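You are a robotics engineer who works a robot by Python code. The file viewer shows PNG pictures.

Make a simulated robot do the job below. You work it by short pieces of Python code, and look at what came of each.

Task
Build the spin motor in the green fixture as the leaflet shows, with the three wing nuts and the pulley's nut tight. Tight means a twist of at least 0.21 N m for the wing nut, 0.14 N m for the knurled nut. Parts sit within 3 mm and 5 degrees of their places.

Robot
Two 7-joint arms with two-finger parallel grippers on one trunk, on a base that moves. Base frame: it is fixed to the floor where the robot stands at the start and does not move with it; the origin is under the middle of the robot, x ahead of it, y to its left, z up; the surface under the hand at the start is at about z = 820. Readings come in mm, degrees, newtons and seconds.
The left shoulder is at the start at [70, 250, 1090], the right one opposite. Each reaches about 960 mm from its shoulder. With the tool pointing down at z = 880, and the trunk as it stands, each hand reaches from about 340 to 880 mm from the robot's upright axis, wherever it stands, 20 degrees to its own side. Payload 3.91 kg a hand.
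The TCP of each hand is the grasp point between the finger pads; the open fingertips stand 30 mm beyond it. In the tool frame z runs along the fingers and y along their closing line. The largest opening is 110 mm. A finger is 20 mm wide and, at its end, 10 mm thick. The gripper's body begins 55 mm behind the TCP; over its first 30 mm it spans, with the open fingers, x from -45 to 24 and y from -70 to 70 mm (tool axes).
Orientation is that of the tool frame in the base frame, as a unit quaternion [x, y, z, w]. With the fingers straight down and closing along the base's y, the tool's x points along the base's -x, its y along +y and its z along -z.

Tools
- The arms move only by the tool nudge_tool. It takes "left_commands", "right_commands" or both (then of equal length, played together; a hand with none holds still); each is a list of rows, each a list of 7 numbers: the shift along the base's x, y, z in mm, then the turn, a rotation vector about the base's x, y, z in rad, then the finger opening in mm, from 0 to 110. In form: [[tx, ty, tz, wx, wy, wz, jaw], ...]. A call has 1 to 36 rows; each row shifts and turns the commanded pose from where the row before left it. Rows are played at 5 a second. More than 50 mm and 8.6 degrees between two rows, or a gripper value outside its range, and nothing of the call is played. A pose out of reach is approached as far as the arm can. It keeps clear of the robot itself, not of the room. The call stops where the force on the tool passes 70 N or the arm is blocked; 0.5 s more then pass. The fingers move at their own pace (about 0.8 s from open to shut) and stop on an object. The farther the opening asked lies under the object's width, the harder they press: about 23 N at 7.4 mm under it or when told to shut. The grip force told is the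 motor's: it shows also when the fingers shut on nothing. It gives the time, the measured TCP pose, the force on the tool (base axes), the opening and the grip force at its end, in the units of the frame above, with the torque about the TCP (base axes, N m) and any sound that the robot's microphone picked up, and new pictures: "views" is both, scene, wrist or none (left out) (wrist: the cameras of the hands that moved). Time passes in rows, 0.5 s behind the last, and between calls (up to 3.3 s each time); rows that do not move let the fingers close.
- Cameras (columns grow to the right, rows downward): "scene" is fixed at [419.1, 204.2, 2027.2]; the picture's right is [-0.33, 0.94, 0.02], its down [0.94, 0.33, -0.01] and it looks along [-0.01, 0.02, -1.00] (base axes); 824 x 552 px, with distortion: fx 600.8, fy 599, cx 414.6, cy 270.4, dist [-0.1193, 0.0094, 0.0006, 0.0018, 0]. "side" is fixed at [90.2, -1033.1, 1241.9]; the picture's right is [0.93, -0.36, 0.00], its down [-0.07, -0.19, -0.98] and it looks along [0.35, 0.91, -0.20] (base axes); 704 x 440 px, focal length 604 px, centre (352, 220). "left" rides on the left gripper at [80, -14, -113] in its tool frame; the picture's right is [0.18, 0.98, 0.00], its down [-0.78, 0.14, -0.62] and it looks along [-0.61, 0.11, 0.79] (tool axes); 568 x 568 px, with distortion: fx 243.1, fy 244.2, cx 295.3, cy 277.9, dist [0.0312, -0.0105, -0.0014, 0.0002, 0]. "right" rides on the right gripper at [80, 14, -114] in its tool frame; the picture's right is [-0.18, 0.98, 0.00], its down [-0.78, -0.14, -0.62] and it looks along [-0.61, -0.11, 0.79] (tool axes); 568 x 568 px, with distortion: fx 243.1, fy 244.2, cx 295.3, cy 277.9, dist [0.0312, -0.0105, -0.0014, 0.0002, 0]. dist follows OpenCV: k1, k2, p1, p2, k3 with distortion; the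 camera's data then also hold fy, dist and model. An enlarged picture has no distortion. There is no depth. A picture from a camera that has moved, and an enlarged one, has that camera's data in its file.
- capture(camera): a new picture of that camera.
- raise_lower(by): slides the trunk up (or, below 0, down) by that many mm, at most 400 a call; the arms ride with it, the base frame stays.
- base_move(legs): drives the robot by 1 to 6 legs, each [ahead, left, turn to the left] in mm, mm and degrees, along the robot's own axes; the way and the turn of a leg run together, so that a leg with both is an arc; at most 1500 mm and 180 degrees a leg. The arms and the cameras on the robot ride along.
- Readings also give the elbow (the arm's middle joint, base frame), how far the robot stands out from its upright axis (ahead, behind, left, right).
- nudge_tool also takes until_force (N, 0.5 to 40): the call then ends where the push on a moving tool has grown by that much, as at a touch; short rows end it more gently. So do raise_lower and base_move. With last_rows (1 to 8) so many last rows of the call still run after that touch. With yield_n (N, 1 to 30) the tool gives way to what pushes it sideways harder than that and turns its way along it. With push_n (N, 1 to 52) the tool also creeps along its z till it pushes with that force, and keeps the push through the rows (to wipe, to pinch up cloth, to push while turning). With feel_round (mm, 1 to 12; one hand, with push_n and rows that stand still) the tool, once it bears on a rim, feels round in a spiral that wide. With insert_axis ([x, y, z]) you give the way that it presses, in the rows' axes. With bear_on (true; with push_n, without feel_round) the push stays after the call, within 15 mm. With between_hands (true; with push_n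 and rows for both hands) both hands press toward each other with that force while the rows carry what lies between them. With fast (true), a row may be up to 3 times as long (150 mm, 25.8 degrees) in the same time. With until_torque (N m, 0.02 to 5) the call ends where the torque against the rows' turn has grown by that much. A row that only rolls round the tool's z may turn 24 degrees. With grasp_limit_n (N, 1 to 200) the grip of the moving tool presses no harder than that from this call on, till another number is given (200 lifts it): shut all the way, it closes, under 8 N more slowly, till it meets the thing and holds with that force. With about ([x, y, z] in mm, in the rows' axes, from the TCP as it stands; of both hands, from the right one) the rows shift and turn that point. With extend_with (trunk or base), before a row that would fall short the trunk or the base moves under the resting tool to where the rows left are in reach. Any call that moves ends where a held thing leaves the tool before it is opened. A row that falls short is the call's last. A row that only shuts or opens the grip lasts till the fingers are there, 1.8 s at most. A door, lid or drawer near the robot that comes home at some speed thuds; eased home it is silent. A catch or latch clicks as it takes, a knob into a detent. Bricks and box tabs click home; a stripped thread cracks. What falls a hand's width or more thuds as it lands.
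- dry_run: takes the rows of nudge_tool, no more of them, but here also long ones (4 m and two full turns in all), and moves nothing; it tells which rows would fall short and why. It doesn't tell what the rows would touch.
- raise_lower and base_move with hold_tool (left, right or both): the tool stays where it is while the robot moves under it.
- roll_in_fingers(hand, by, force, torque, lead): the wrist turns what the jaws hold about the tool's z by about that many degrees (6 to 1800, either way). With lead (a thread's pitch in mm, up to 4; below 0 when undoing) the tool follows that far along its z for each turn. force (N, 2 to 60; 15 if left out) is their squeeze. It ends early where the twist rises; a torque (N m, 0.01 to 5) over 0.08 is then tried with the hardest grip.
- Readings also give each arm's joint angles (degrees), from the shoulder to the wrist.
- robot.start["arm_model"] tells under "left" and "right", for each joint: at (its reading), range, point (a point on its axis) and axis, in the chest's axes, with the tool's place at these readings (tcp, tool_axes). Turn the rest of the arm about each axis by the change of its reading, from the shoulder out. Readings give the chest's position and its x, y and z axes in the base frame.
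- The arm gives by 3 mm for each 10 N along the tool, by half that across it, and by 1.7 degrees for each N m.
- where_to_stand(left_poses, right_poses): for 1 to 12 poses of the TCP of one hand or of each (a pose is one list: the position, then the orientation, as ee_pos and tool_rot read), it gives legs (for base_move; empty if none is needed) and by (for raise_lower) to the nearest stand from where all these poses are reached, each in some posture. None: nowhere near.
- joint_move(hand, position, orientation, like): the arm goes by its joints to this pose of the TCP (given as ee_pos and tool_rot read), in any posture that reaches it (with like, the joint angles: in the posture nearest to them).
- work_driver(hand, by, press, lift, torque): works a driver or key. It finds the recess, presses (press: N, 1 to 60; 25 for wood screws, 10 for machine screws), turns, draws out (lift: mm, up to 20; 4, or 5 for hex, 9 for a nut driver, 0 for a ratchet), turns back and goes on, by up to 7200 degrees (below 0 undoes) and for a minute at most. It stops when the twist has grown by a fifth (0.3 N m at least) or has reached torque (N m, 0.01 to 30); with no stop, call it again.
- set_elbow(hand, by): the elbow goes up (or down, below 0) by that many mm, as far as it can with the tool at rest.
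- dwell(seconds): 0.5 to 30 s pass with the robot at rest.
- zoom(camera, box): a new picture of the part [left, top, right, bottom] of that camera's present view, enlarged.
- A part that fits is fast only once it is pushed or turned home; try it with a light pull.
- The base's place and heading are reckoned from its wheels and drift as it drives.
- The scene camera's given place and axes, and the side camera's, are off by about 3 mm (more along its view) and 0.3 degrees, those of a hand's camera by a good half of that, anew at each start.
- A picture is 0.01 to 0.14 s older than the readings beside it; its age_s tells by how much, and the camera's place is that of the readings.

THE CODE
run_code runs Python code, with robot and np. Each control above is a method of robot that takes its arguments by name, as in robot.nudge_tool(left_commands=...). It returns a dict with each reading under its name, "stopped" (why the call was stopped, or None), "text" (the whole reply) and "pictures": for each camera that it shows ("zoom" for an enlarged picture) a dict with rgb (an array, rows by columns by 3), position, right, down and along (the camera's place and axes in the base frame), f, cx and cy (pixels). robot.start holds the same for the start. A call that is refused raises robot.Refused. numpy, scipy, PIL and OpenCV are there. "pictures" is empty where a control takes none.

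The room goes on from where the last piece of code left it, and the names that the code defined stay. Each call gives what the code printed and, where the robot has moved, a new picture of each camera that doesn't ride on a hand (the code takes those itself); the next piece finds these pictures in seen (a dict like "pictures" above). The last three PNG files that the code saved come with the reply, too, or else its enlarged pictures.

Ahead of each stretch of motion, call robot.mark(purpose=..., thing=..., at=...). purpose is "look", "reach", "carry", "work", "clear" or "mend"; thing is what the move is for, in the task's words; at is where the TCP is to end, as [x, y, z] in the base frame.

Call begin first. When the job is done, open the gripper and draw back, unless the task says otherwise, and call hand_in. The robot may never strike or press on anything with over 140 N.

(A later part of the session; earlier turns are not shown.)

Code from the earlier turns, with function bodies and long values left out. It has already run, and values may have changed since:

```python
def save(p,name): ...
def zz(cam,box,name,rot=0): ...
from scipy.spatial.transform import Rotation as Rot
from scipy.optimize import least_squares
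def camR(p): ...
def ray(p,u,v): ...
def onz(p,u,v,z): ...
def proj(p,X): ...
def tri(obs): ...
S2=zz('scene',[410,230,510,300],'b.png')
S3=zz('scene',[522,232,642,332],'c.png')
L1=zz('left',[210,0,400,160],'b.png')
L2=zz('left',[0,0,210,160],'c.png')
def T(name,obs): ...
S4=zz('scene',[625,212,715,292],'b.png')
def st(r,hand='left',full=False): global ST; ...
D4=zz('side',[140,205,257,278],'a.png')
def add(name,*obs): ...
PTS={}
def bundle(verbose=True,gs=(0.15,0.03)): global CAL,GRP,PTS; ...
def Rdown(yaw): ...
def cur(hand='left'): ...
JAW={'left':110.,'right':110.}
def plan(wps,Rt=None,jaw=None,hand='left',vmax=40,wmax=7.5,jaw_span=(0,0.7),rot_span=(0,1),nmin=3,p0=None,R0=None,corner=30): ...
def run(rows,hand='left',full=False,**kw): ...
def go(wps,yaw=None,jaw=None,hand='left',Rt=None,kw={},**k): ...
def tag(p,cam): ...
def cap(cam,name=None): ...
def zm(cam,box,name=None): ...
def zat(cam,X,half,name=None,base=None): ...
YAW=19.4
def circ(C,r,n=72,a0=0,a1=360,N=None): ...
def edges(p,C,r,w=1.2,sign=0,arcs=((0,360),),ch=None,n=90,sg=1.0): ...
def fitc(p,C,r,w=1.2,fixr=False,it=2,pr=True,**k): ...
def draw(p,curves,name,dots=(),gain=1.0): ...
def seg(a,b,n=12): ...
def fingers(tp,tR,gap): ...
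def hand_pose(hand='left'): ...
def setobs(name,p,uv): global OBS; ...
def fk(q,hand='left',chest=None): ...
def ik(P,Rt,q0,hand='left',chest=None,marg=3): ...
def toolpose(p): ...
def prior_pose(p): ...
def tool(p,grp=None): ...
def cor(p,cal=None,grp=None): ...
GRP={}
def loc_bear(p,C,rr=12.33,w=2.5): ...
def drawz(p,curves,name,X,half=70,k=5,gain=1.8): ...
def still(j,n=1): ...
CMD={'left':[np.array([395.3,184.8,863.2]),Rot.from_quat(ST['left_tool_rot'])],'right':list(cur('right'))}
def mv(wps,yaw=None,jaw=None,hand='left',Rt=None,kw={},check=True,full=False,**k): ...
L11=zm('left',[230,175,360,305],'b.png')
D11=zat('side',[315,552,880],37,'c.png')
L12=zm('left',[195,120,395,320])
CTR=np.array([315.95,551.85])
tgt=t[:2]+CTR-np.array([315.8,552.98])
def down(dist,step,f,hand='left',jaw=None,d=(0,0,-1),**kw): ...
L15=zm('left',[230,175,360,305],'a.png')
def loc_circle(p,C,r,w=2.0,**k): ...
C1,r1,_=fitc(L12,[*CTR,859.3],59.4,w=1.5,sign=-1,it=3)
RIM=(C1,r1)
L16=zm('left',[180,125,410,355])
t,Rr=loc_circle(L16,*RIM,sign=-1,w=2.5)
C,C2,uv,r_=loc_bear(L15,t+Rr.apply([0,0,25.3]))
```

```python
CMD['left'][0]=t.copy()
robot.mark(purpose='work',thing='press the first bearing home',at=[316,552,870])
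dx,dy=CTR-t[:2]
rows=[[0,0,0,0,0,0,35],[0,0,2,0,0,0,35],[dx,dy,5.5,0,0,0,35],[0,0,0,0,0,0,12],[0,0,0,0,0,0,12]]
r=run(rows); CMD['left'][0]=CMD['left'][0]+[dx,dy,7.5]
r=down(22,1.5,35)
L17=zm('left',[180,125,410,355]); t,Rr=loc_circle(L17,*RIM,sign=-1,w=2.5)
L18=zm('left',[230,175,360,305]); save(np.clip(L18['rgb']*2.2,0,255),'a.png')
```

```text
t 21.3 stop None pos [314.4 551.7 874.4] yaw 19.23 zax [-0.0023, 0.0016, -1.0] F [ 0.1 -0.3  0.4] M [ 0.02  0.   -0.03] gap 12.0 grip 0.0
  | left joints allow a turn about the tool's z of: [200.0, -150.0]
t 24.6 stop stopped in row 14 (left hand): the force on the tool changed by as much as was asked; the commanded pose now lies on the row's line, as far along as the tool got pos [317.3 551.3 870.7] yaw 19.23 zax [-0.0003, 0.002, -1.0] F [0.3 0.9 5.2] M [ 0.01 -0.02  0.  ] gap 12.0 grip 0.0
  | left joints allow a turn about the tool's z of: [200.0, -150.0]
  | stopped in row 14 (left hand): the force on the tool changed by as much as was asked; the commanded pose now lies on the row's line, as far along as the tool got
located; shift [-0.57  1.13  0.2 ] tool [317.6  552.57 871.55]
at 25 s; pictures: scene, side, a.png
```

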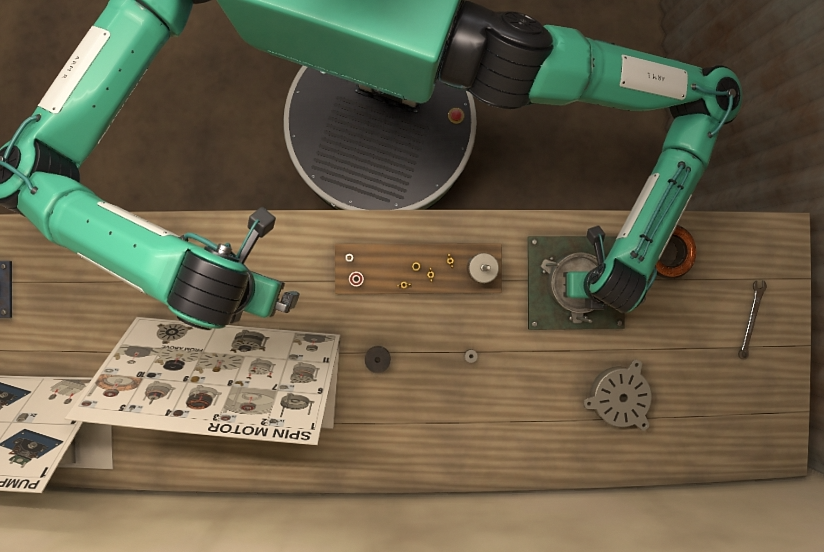

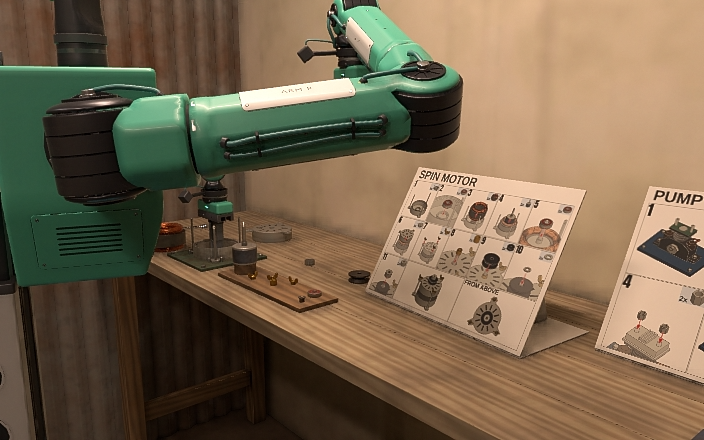

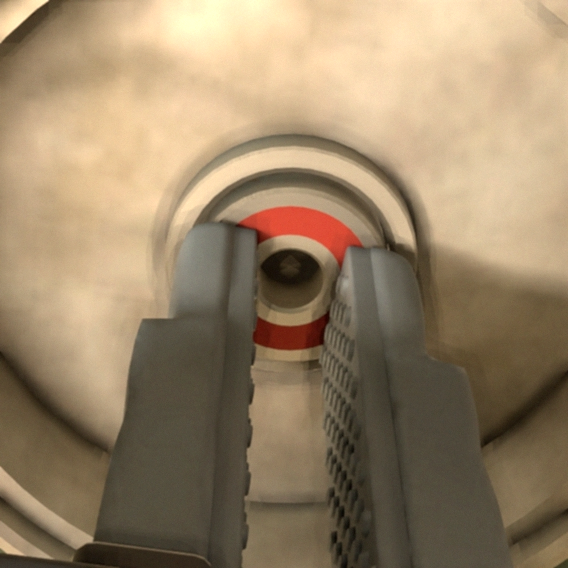

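```python
def bear_top(p,z0,arcs=((150,250),(-10,50))):
    # red ring's outer edge, with the centre known on the axis: solve for height
    q=cor(p); C=np.array([*CTR,z0]); 
    for w in (1.5,0.7):
        E=edges(p,C,12.33,w,sign=1,ch=[-1,1,1],arcs=arcs,n=200)
        f=lambda x:np.linalg.norm(np.array([onz(q,u,v,x[2])[:2] for u,v in E])-x[:2],axis=1)-12.33
        s=least_squares(lambda x:np.r_[f(x)/0.05,(x[:2]-CTR)/0.15],C,loss='cauchy'); C=s.x
    return C
print('before',bear_top(L18,841.5))
CMD['left'][0]=t.copy()
r=run(still(12,10),push_n=48)
L19=zm('left',[180,125,410,355]); t,Rr=loc_circle(L19,*RIM,sign=-1,w=2.5)
L20=zm('left',[230,175,360,305]); save(np.clip(L20['rgb']*2.2,0,255),'a.png')
print('after',bear_top(L20,841))
```

```text
before [316.77 552.13 839.31]
t 26.8 stop None pos [317.2 551.2 870.7] yaw 19.23 zax [0.0033, 0.0046, -1.0] F [-2.4  6.5 47.3] M [-0.19  0.27  0.04] gap 12.0 grip 0.1
  | left joints allow a turn about the tool's z of: [200.0, -150.0]
located; shift [-0.26  0.48  0.3 ] tool [317.47 552.49 871.57]
after [316.78 552.15 839.25]
at 27 s; pictures: scene, side, a.png
```

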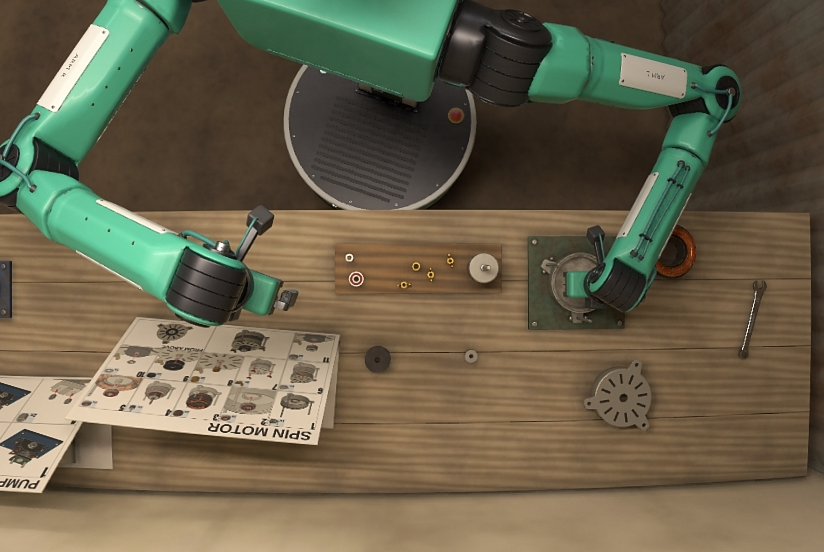

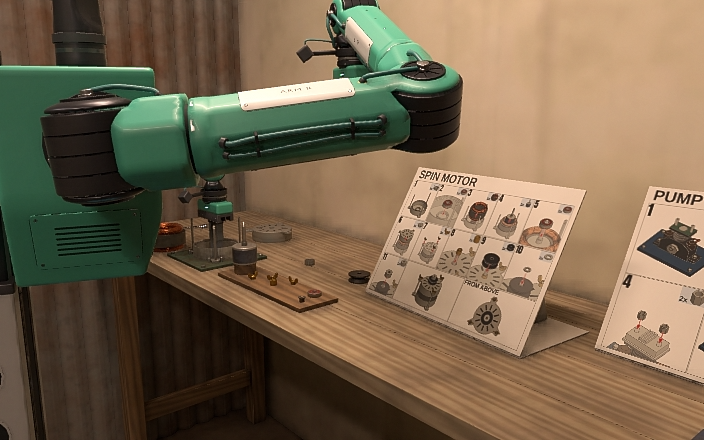

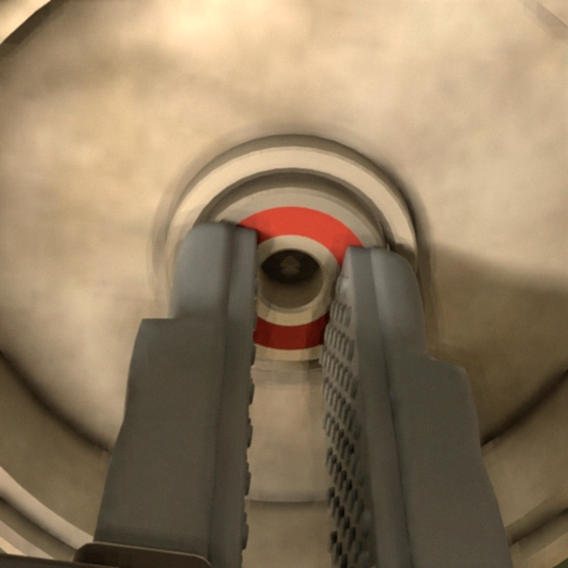

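```python
q4=cor(S4); qd=cor(D4)
# lamination silhouettes
def side_z(p,u,v,xy):
    o,d=ray(cor(p),u,v); s=((np.array(xy)-o[:2])@d[:2])/(d[:2]@d[:2]); X=o+s*d; return X
c0=onz(q4,408,271,868); print(c0)
for z in (866,868,870): 
    fitc(S4,[c0[0],c0[1],z],55.4,w=2.5,it=3,arcs=((190,340),),sign=0)
C=onz(q4,421,270,878); print(C)
fitc(S4,C,50,w=2.5,it=3,arcs=((160,420),),ch=[1,0,-1],sign=-1)
fitc(S4,C,31.8,w=2.5,it=3,ch=[1,0,-1],sign=1)
n=np.array([0.06,1.0]);n/=np.linalg.norm(n); xy=C[:2]
for nm,(u,v,rad) in dict(lamtop=(150,181,55.4),lambot=(150,257,55.4),windbot=(150,284,45),windtop_near=(160,146,42),windtop_far=(160,107,-42),windmid=(160,160,50)).items():
    print(nm,side_z(D4,u,v,xy-n*rad))
draw(D4,[circ([*xy,868],55.4),circ([*xy,834],55.4),circ([*xy,876],50),circ([*xy,882],42)],'a.png',gain=1.5)
draw(S4,[circ([*xy,868],55.4),circ([*xy,834],55.4),circ([*xy,876],50),circ([*xy,868],31)],'b.png',gain=1.7)
```

```text
[197.41 701.14 868.  ]
fit [197.09 701.53 866.  ] r 55.95 mad 0.03 n 35 uv [406.46 270.7 ]
fit [197.47 700.66 868.  ] r 55.84 mad 0.03 n 35 uv [406.42 270.66]
fit [197.86 699.81 870.  ] r 55.75 mad 0.03 n 35 uv [406.43 270.68]
[197.79 700.4  878.  ]
fit [197.74 700.14 878.  ] r 50.54 mad 0.13 n 63 uv [420.22 269.55]
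fit [197.72 700.26 878.  ] r 32.96 mad 0.24 n 90 uv [420.65 269.62]
lamtop [193.81 645.14 870.79]
lambot [191.66 645.26 835.62]
windbot [191.49 655.69 820.46]
windtop_near [199.93 658.18 883.76]
windtop_far [206.4  741.93 884.91]
windmid [199.03 650.22 879.  ]
at 27 s; pictures: a.png, b.png
```

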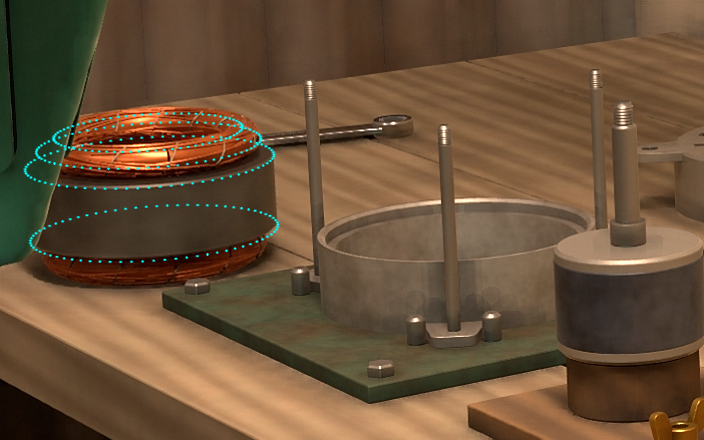

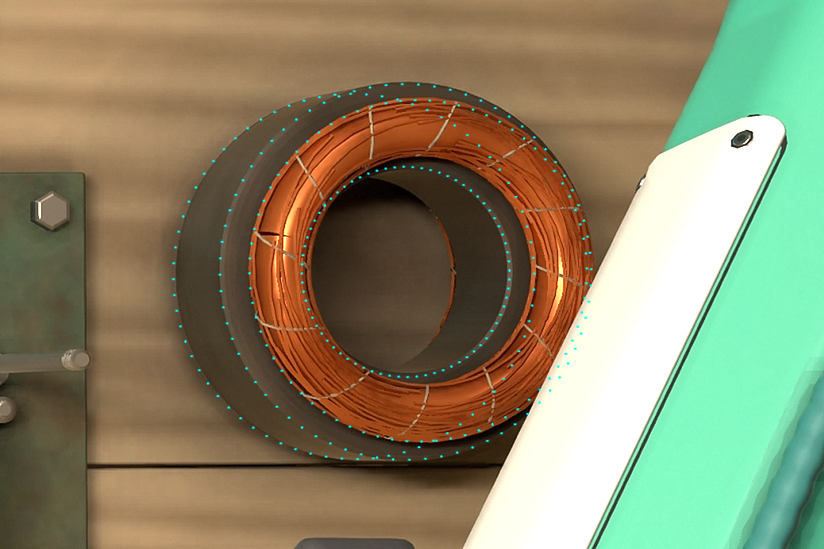

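```python
CMD['left']=[t.copy(),Rot.from_quat(ST['left_tool_rot'])]
CMD['left'][1]=Rdown(19.3)
robot.mark(purpose='reach',thing='stator',at=[197.7,700.2,902])
r=mv([[317,552.5,985],[197.7,700.2,985],[197.7,700.2,930]],YAW,110,corner=40,jaw_span=(0.2,0.75))
B3=cap('left','a.png')
L21=zm('left',[170,130,420,380]); t,Rr=tool(L21); print(t)
STA=np.array([197.7,700.2])
draw(L21,[circ([*STA,870.5],55.8,150),circ([*STA,877.5],50.3,150),circ([*STA,870.5],31,100)]+fingers(t,Rr,110),'b.png',gain=1.5)
D12=zat('side',[240,640,890],37,'c.png')
```

```text
t 29.7 stop None pos [195.8 699.9 908.4] yaw 19.45 zax [0.002, 0.0003, -1.0] F [ 0.3 -0.4  0.1] M [ 0.02 -0.02 -0.01] gap 109.9 grip 0.1
  | left joints allow a turn about the tool's z of: [170.0, -180.0]
  joints [-51.2, 45.7, 68.0, 110.5, 67.7, -105.5, -2.1] cmd [197.7 700.2 930. ]
[196.37 699.34 908.95]
at 30 s; pictures: scene, side, a.png, b.png, c.png
```

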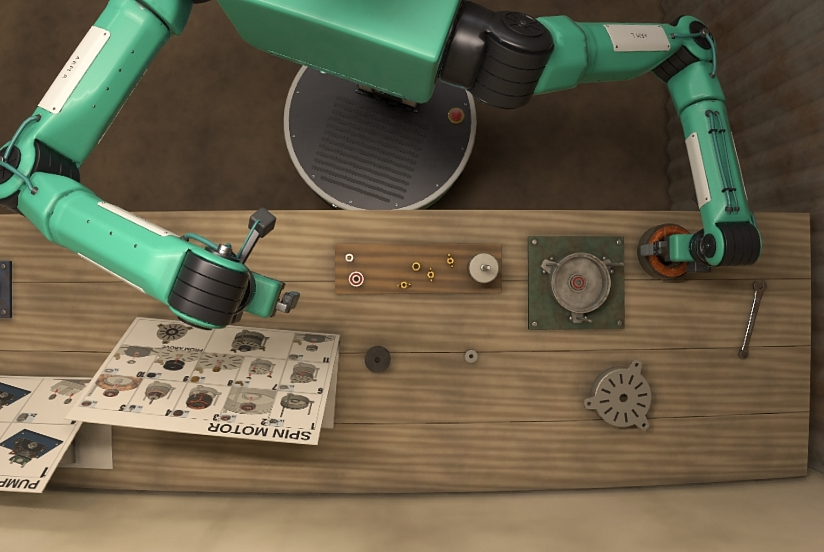

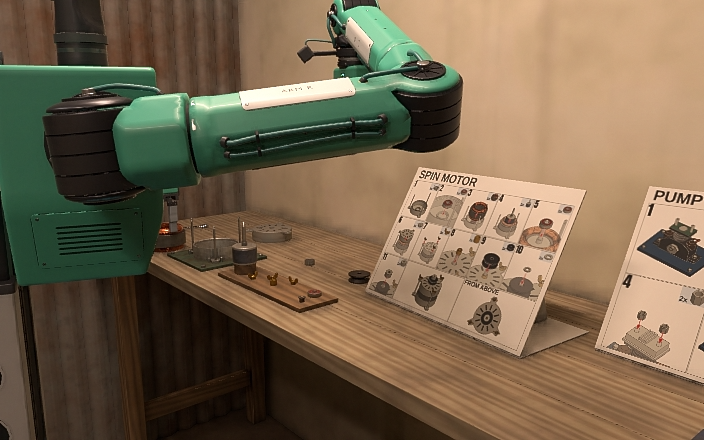

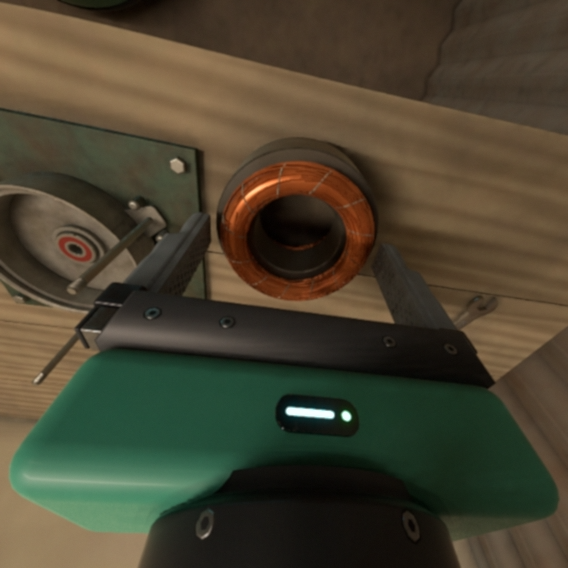

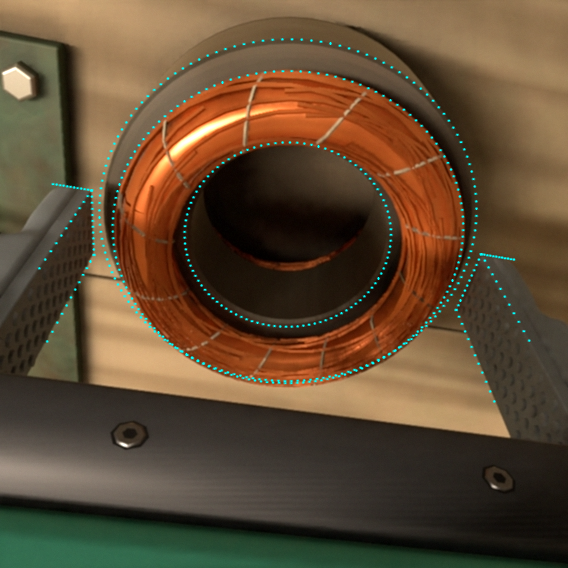

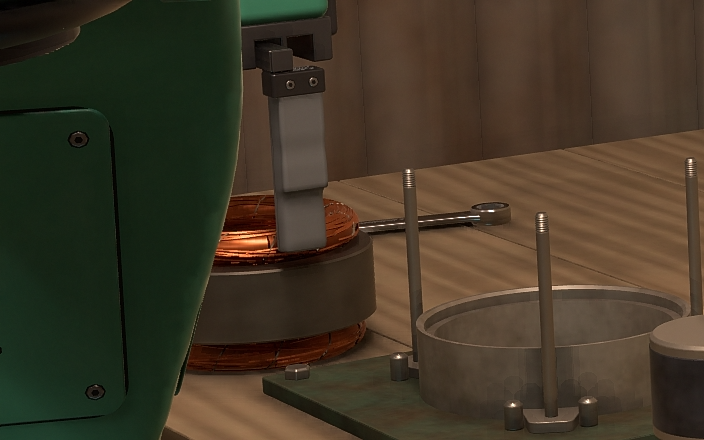

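```python
C1,r1,_=fitc(L21,[*STA,870.5],55.5,w=2,it=3,arcs=((130,270),),sign=0)
C2,r2,_=fitc(L21,[*STA,870.5],30.7,w=2,it=3,arcs=((-30,70),),sign=0)
C3,r3,_=fitc(L21,[*STA,878.5],50.3,w=2.5,it=3,ch=[1,0,-1],sign=-1)
CMD['left'][0]=t.copy()
print('in tool',Rr.inv().apply(C3-t))
```

```text
fit [198.76 701.24 870.5 ] r 56.19 mad 0.11 n 28 uv [288.49 248.72]
fit [195.63 698.94 870.5 ] r 32.19 mad 0.07 n 23 uv [287.07 237.37]
fit [197.23 700.32 878.5 ] r 50.09 mad 0.09 n 60 uv [288.5  256.92]
in tool [-1.11  0.64 30.45]
at 30 s; pictures: none, as the robot has not moved
```

```python
r=mv([[197.4,700.3,t[2]-6.6]],vmax=5)
r=run(still(80,1))
robot.mark(purpose='carry',thing='stator into the lower shell',at=[316,552,920])
c=CMD['left'][0]
r=mv([c+[0,0,30]],vmax=8)
L22=zm('left',[170,130,420,380]); t,Rr=tool(L22); print(t)
C3,r3,_=fitc(L22,t+Rr.apply([0,0,24]),50.3,w=3.5,it=3,ch=[1,0,-1],sign=-1); print(Rr.inv().apply(C3-t))
save(np.clip(L22['rgb']*1.5,0,255),'a.png')
D13=zat('side',[240,640,890],37,'b.png')
```

```text
t 30.6 stop None pos [195.6 700.4 903. ] yaw 19.58 zax [0.0, 0.0, -1.0] F [ 0.6  0.  -0.2] M [-0.02  0.02 -0.05] gap 109.9 grip 0.0
  | left joints allow a turn about the tool's z of: [170.0, -180.0]
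  joints [-51.0, 45.6, 67.1, 110.1, 67.2, -104.7, -2.2] cmd [197.4  700.3  902.35]
t 31.2 stop None pos [195.5 700.8 903. ] yaw 19.58 zax [0.0003, -0.002, -1.0] F [-0.6 -0.5  0.1] M [0.05 0.01 0.  ] gap 98.1 grip 23.4
  | left joints allow a turn about the tool's z of: [170.0, -180.0]
t 33.6 stop None pos [196.2 699.1 934.1] yaw 19.58 zax [0.0003, -0.002, -1.0] F [  0.   -0.4 -15.7] M [ 0.01 -0.03 -0.02] gap 98.1 grip 22.9
  | left joints allow a turn about the tool's z of: [170.0, -170.0]
  joints [-51.1, 46.9, 71.0, 111.3, 69.3, -108.8, -1.3] cmd [197.4  700.3  932.35]
[196.62 698.63 934.51]
fit [196.08 698.38 910.51] r 49.92 mad 0.06 n 49 uv [287.39 263.12]
[ 0.55 -0.01 24.  ]
at 34 s; pictures: scene, side, a.png, b.png
```

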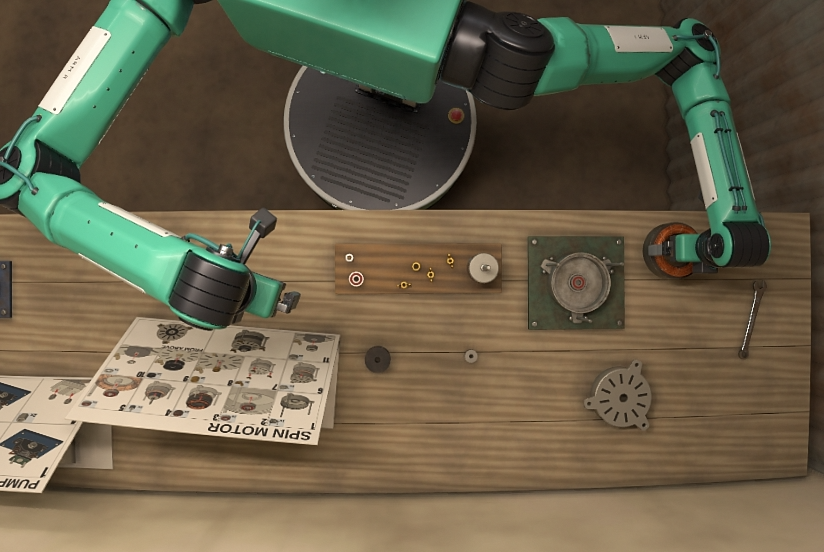

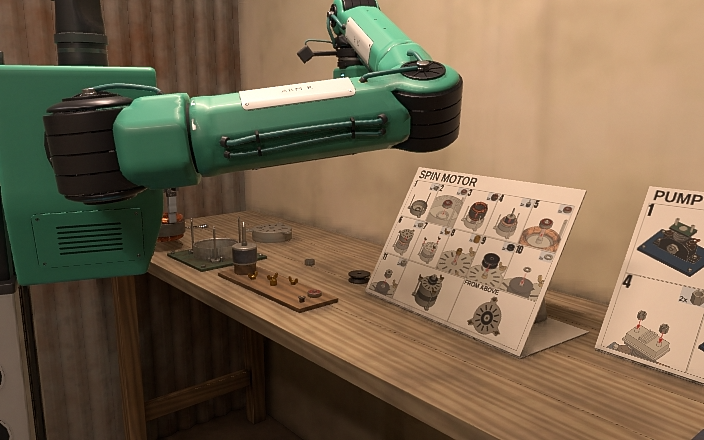

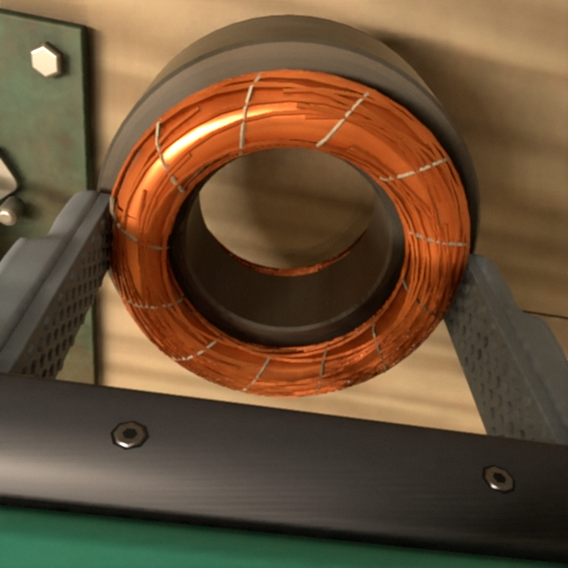

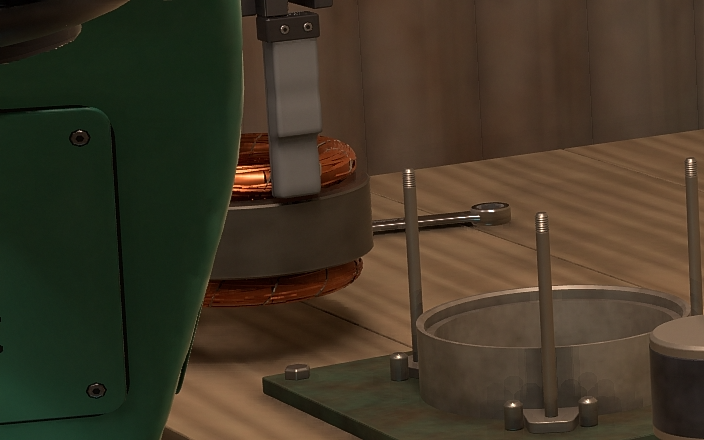

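```python
r=mv([[197.4,700.3,1025],[316.3,552.0,1025],[316.3,552.0,944]],YAW,vmax=20,corner=16)
if r:
    B4=cap('left','a.png')
    L23=zm('left',[170,110,420,360]); t,Rr=tool(L23); print(t)
    save(np.clip(L23['rgb']*1.5,0,255),'b.png')
    D14=zat('side',[316,552,885],37,'c.png')
```

```text
t 38.2 stop None pos [314.6 550.4 943.3] yaw 19.58 zax [0.0003, -0.002, -1.0] F [  0.2   0.1 -14.9] M [-0.03  0.02  0.03] gap 98.1 grip 22.7
  | left joints allow a turn about the tool's z of: [200.0, -140.0]
  joints [-49.9, 64.0, 54.7, 125.6, 77.5, -100.9, 33.2] cmd [316.3 552.  944. ]
[315.53 550.58 943.82]
at 38 s; pictures: scene, side, a.png, b.png, c.png
```

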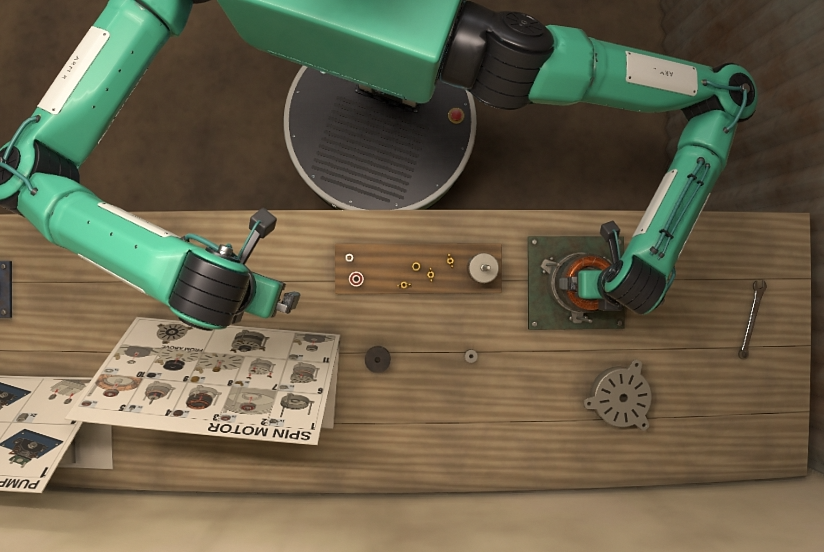

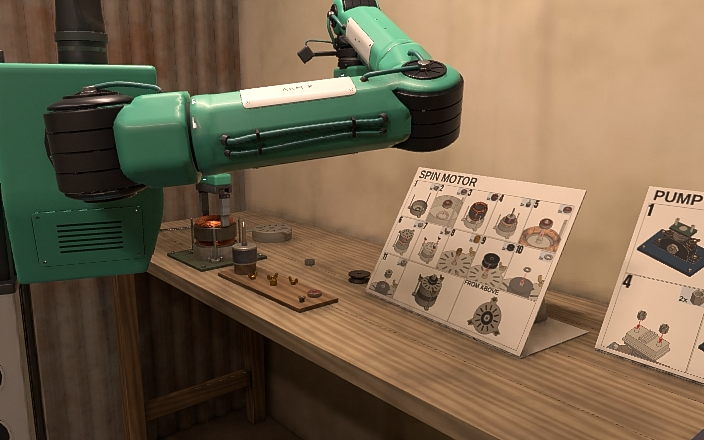

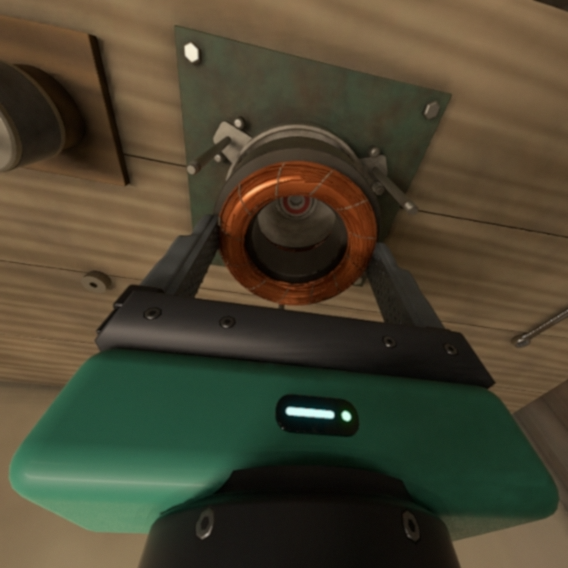

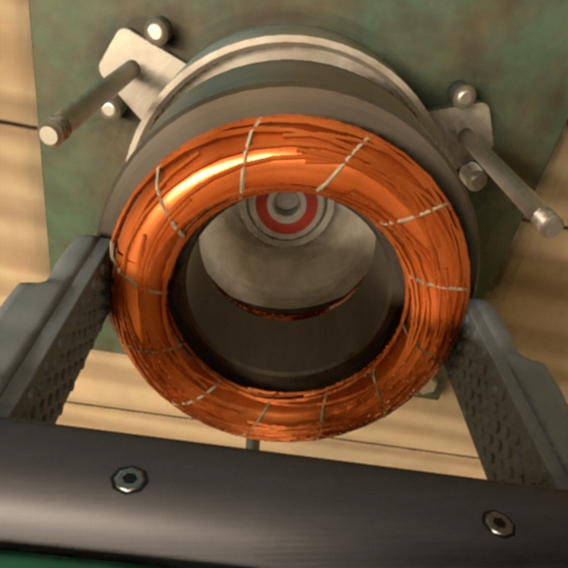

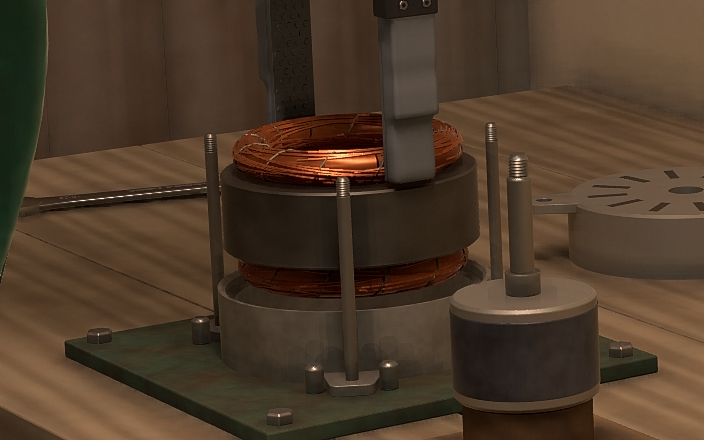

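```python
def locate(obs,circles=(),sp=0.8,sr=0.08,pr=True):
    """obs: (pic,X,u,v); circles: (pic,C,r,edge pixels). all pics of one rest"""
    p0=(obs[0][0] if obs else circles[0][0]); key=p0['grp']
    def f(g):
        G={key:g}; out=[g[:3]/sp,g[3:]/sr]
        for p,X,u,v in obs:
            X=PTS[X] if isinstance(X,str) else X
            out.append((proj(cor(p,grp=G),X)-[u,v])/0.8)
        for p,C,r,E in circles:
            q=cor(p,grp=G); W=np.array([onz(q,u,v,C[2])[:2] for u,v in E])
            out.append((np.linalg.norm(W-np.array(C[:2]),axis=1)-r)/(0.05*np.sqrt(len(E))))
        return np.concatenate(out)
    s=least_squares(f,GRP.get(key,np.zeros(6)),loss='soft_l1'); GRP[key]=s.x
    if pr: print('located',s.x,'tool',tool(p0)[0],'res',np.round(s.fun[6:6+2*len(obs)]*.8,1))
    return tool(p0)
La=zm('left',[160,25,290,200],'a.png'); Lb=zm('left',[330,80,460,230],'b.png')
for p in (La,Lb): print({k:np.round(proj(cor(p),PTS[k]),1).tolist() for k in ('b1','b2','s1','s2')})
```

```text
{'b1': [176.5, 93.1], 'b2': [970.4, 279.0], 's1': [177.8, 473.6], 's2': [916.7, 610.5]}
{'b1': [-491.0, -95.4], 'b2': [425.5, 119.1], 's1': [-489.5, 343.8], 's2': [363.5, 501.9]}
at 38 s; pictures: a.png, b.png
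```

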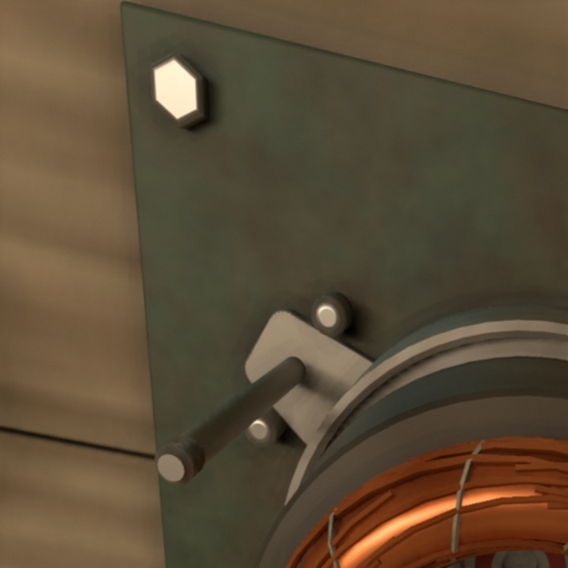

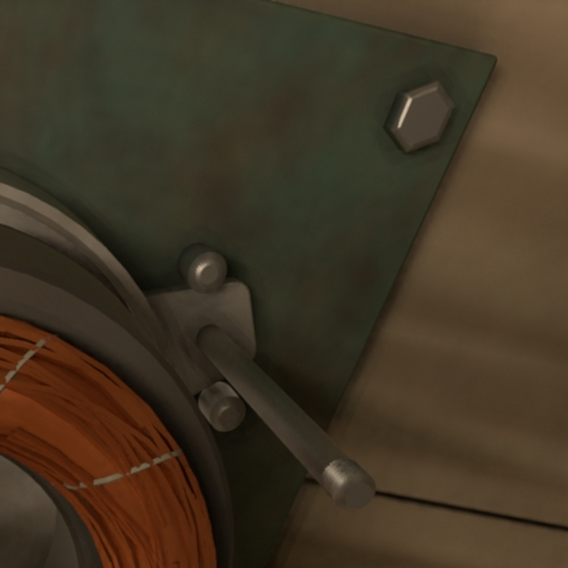

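```python
ob=[(La,'b1',175,88.5),(La,'s1',171.5,467.5),(Lb,'b2',423.5,116),(Lb,'s2',359,493.5)]
t,Rr=locate(ob)
fitc(L23,RIM[0],RIM[1],w=1.5,sign=-1,it=3,arcs=((150,250),),fixr=True)
zt=t[2]-31.7; zb=zt-35.3
Ct,_,_=fitc(L23,[t[0],t[1],zt],55.7,w=2.0,it=3,arcs=((130,270),),fixr=True)
Cb,_,_=fitc(L23,[t[0],t[1],zb],55.7,w=2.0,it=3,arcs=((160,240),),fixr=True,sign=1)
Cw,_,_=fitc(L23,t+Rr.apply([0,0,24]),50,w=3.5,it=3,ch=[1,0,-1],sign=-1)
draw(L23,[circ(Ct,55.7,150),circ(Cb,55.7,150),circ(*RIM,150)],'a.png',gain=1.8)
drawz(D14,[circ(Ct,55.7,150),circ(Cb,55.7,150),circ(*RIM,150)],'b.png',Cb,half=110,k=3,gain=2)
```

```text
located [ 0.3   1.13  0.39 -0.13  0.    0.03] tool [315.83 551.7  944.2 ] res [-1.1  0.2  1.3 -0.4 -0.4 -0.9  0.2  2.7]
fit [315.85 551.38 859.3 ] r 59.42 mad 0.02 n 22 uv [286.64 224.  ]
fit [316.69 551.91 912.5 ] r 55.70 mad 0.12 n 28 uv [286.55 298.75]
fit [316.03 551.76 877.2 ] r 55.70 mad 0.02 n 14 uv [287.28 245.53]
fit [315.5  551.41 920.2 ] r 50.05 mad 0.09 n 59 uv [287.07 308.45]
at 38 s; pictures: a.png, b.png
```

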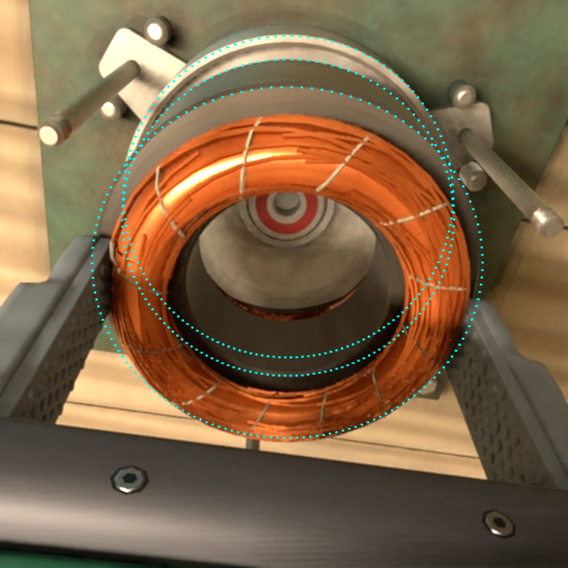

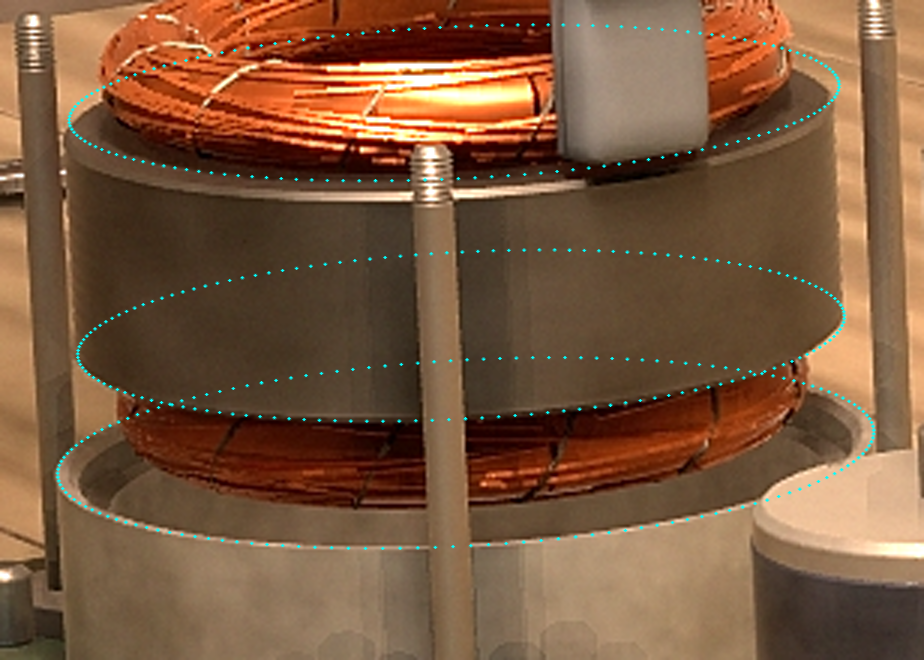

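```python
CMD['left'][0]=t.copy()
r=mv([t+[0.25,-0.25,-13]],vmax=6)
r=down(20,1.5,24)
La=zm('left',[150,25,290,230]); Lb=zm('left',[340,80,500,260])
L24=zm('left',[160,110,430,380]); t,Rr=tool(L24); print(t)
save(np.clip(L24['rgb']*1.5,0,255),'a.png')
D15=zat('side',[316,552,885],37); drawz(D15,[circ(*RIM,150)],'b.png',[316,552,875],half=110,k=3,gain=2)
```

```text
t 39.4 stop None pos [314.6 553.4 930.5] yaw 19.58 zax [0.0003, -0.002, -1.0] F [  0.3   0.  -14.7] M [ 0.06 -0.01  0.01] gap 98.1 grip 22.7
  | left joints allow a turn about the tool's z of: [200.0, -140.0]
  joints [-50.1, 63.7, 52.9, 125.1, 76.2, -99.1, 32.8] cmd [316.08 551.45 931.2 ]
t 42.4 stop None pos [315.9 550.2 919.6] yaw 19.58 zax [0.002, 0.0003, -1.0] F [-0.3  0.3  7.6] M [-0.15  0.06 -0.02] gap 98.1 grip 22.7
  | left joints allow a turn about the tool's z of: [200.0, -140.0]
[315.64 550.47 920.49]
at 42 s; pictures: scene, side, a.png, b.png
```

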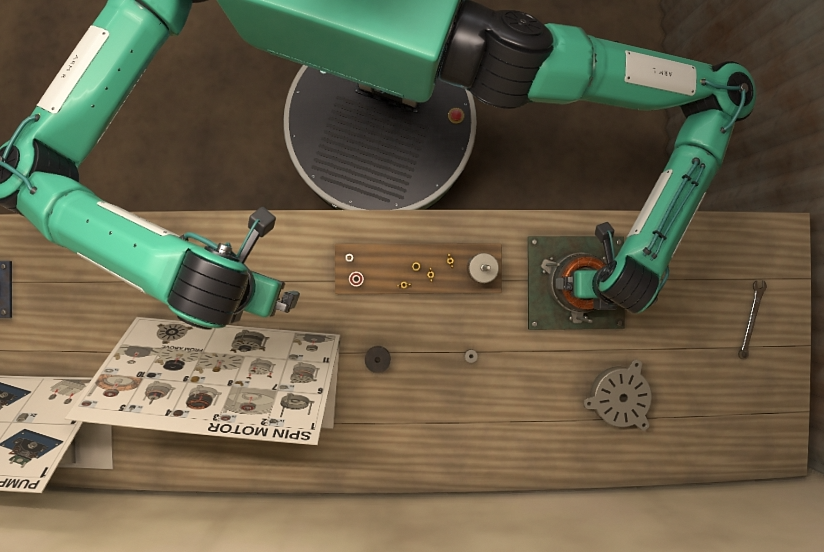

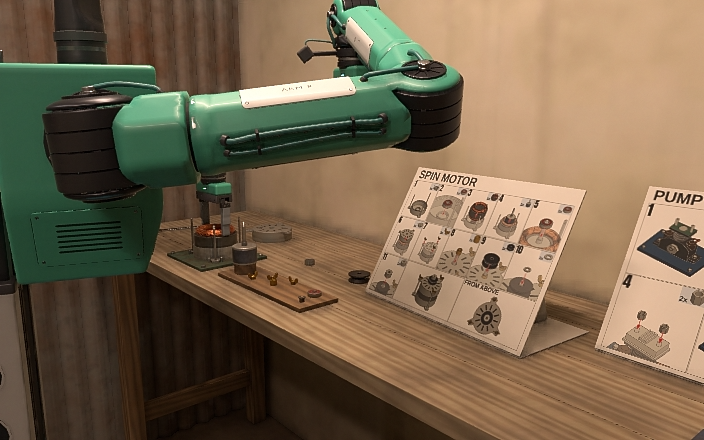

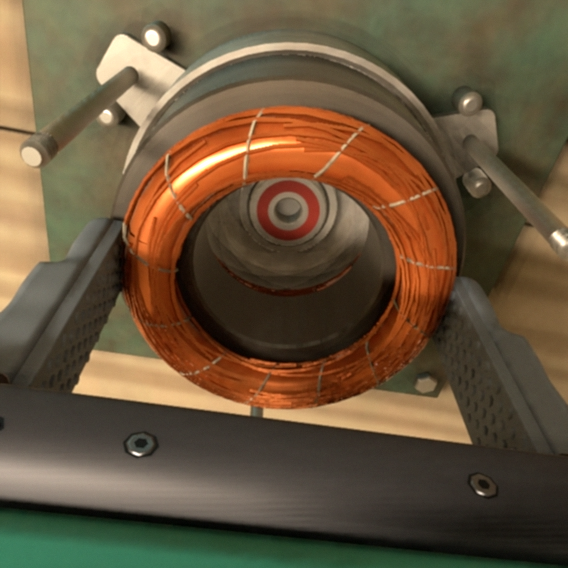

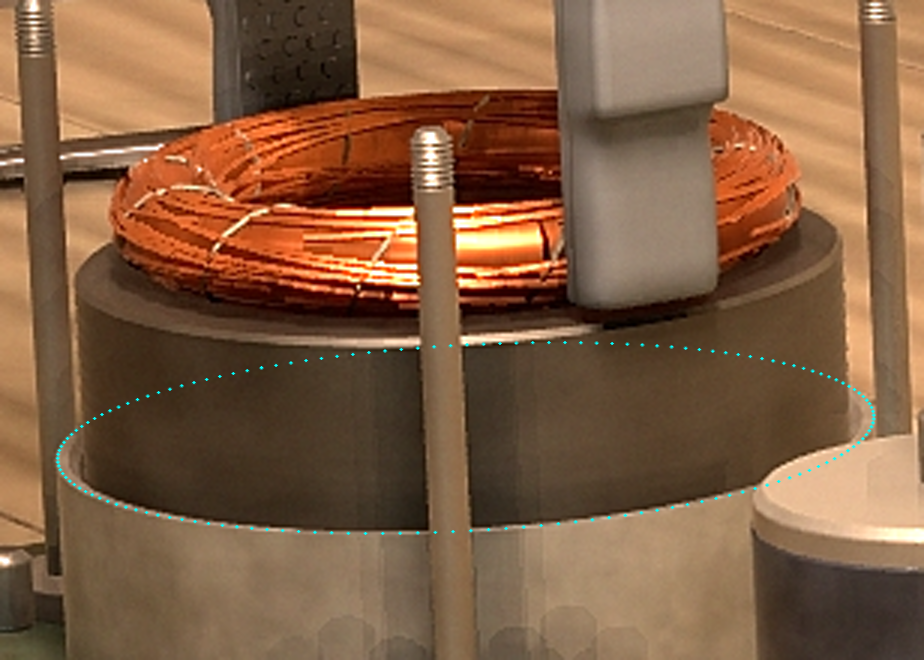

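```python
for z in (850,852,853,854,856):
    fitc(L12,[*CTR,z],52.3,w=1.5,it=3,arcs=((110,290),),sign=1)
save(np.clip(L12['rgb']*1.6,0,255),'a.png')
draw(L12,[circ([*CTR,853],52.3,100),circ([*CTR,853],56,100)],'a.png',gain=1.6)
print('stator bottom now', t[2]-(944.2-877.2))
```

```text
fit [317.48 552.66 850.  ] r 53.21 mad 0.02 n 40 uv [283.45 327.45]
fit [316.53 552.13 852.  ] r 52.51 mad 0.02 n 40 uv [283.46 327.43]
fit [316.06 551.87 853.  ] r 52.16 mad 0.02 n 40 uv [283.45 327.43]
fit [315.6  551.61 854.  ] r 51.82 mad 0.02 n 40 uv [283.45 327.45]
fit [314.66 551.08 856.  ] r 51.13 mad 0.02 n 40 uv [283.45 327.46]
stator bottom now 853.4898329167435
at 42 s; pictures: a.png
```

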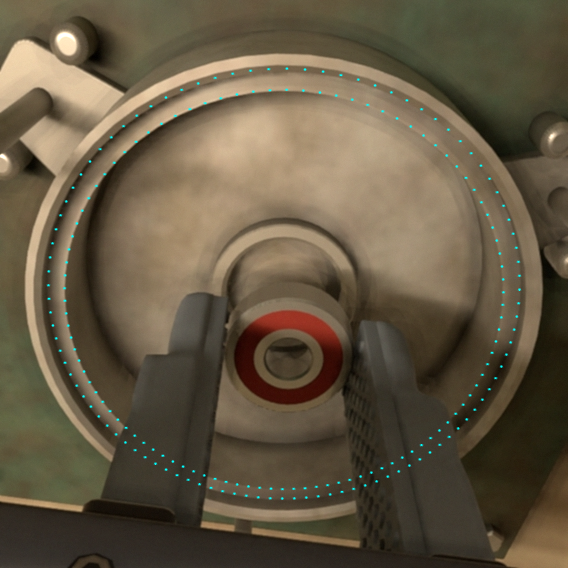

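```python
ROT=PTS['tip'][:2].copy(); print(PTS['tip'])
o=cor(D4)['position']; n=(ROT-o[:2]);n/=np.linalg.norm(n)
for nm,(u,v,rad) in dict(shoulder=(623,128,5),collar_top=(627,225,7),collar_bot=(628,246,7),body_top=(630,265,29),body_bot=(632,364,30),block_bot=(634,421,27)).items():
    print(nm,side_z(D4,u,v,ROT-n*rad))
fitc(S2,[*ROT,895],29,w=1.5,sign=-1,it=3)
fitc(L2,[*ROT,895],29,w=1.5,sign=-1,it=3)
drawz(D4,[circ([*ROT,895],29),circ([*ROT,852.5],29),circ([*ROT,903],7,20),circ([*ROT,941.5],5,20),circ([*ROT,951.3],3,12)],'a.png',[*ROT,895],half=170,k=2,gain=2)
Dw=zm('side',[215,205,275,290]); save(np.clip(Dw['rgb']*1.7,0,255),'b.png')
```

```text
[353.7  353.64 951.6 ]
shoulder [352.45 348.78 942.54]
collar_top [352.17 346.8  904.29]
collar_bot [352.24 346.79 895.86]
body_top [348.64 325.08 893.75]
body_bot [347.77 324.23 854.6 ]
block_bot [348.25 327.19 830.8 ]
fit [353.97 353.19 895.  ] r 28.93 mad 0.08 n 82 uv [597.38 297.46]
fit [353.18 353.23 895.  ] r 27.84 mad 0.08 n 42 uv [358.24 199.02]
at 42 s; pictures: a.png, b.png
```

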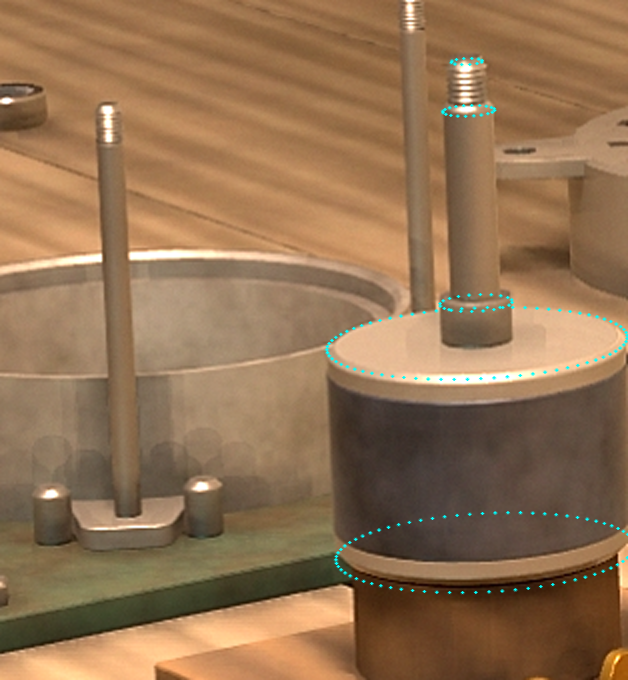

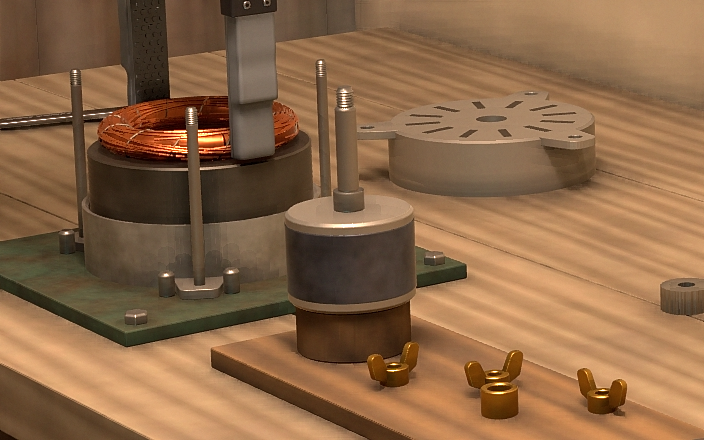

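```python
robot.mark(purpose='clear',thing='stator',at=[316,551.5,990])
rows=[[0,0,3,0,0,0,80],[0,0,3,0,0,0,110],[0,0,3,0,0,0,110]]
r=run(rows); CMD['left'][0]=CMD['left'][0]+[0,0,9]
robot.mark(purpose='reach',thing='rotor',at=[353.7,353.5,937])
c=CMD['left'][0]
r=mv([[c[0],c[1],1010],[353.7,353.5,1010],[353.7,353.5,939]],YAW,30,corner=25,jaw_span=(0.25,0.7),vmax=35)
if r:
    L25=zm('left',[205,170,385,350]); t,Rr=tool(L25); print(t)
    C,r_,_=fitc(L25,[*ROT,895.3],28.9,w=2.5,it=3,sign=-1,arcs=((120,280),))
    draw(L25,[circ(C,r_),circ([*ROT,904.3],7,30),circ([*ROT,951.6],3,20)]+fingers(t,Rr,30),'a.png',gain=1.5)
    D16=zat('side',[335,450,895],37,'b.png')
```

```text
t 44.0 stop None pos [314.6 551.4 921.2] yaw 19.56 zax [0.0003, -0.002, -1.0] F [ 0.4 -0.7  0.3] M [-0.04 -0.01 -0.02] gap 110.2 grip 0.1
  | left joints allow a turn about the tool's z of: [200.0, -140.0]
t 47.0 stop None pos [353.1 354.  941.8] yaw 19.58 zax [0.0027, -0.0036, -1.0] F [0.6 0.4 0.9] M [-0.01  0.    0.01] gap 29.9 grip 0.2
  | left joints allow a turn about the tool's z of: [240.0, -90.0]
  joints [-51.4, 98.3, 38.7, 139.8, 83.3, -77.3, 76.0] cmd [353.7 353.5 939. ]
[353.96 353.96 941.81]
fit [354.82 353.84 895.3 ] r 28.43 mad 0.14 n 38 uv [286.63 194.39]
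at 47 s; pictures: scene, side, a.png, b.png
```

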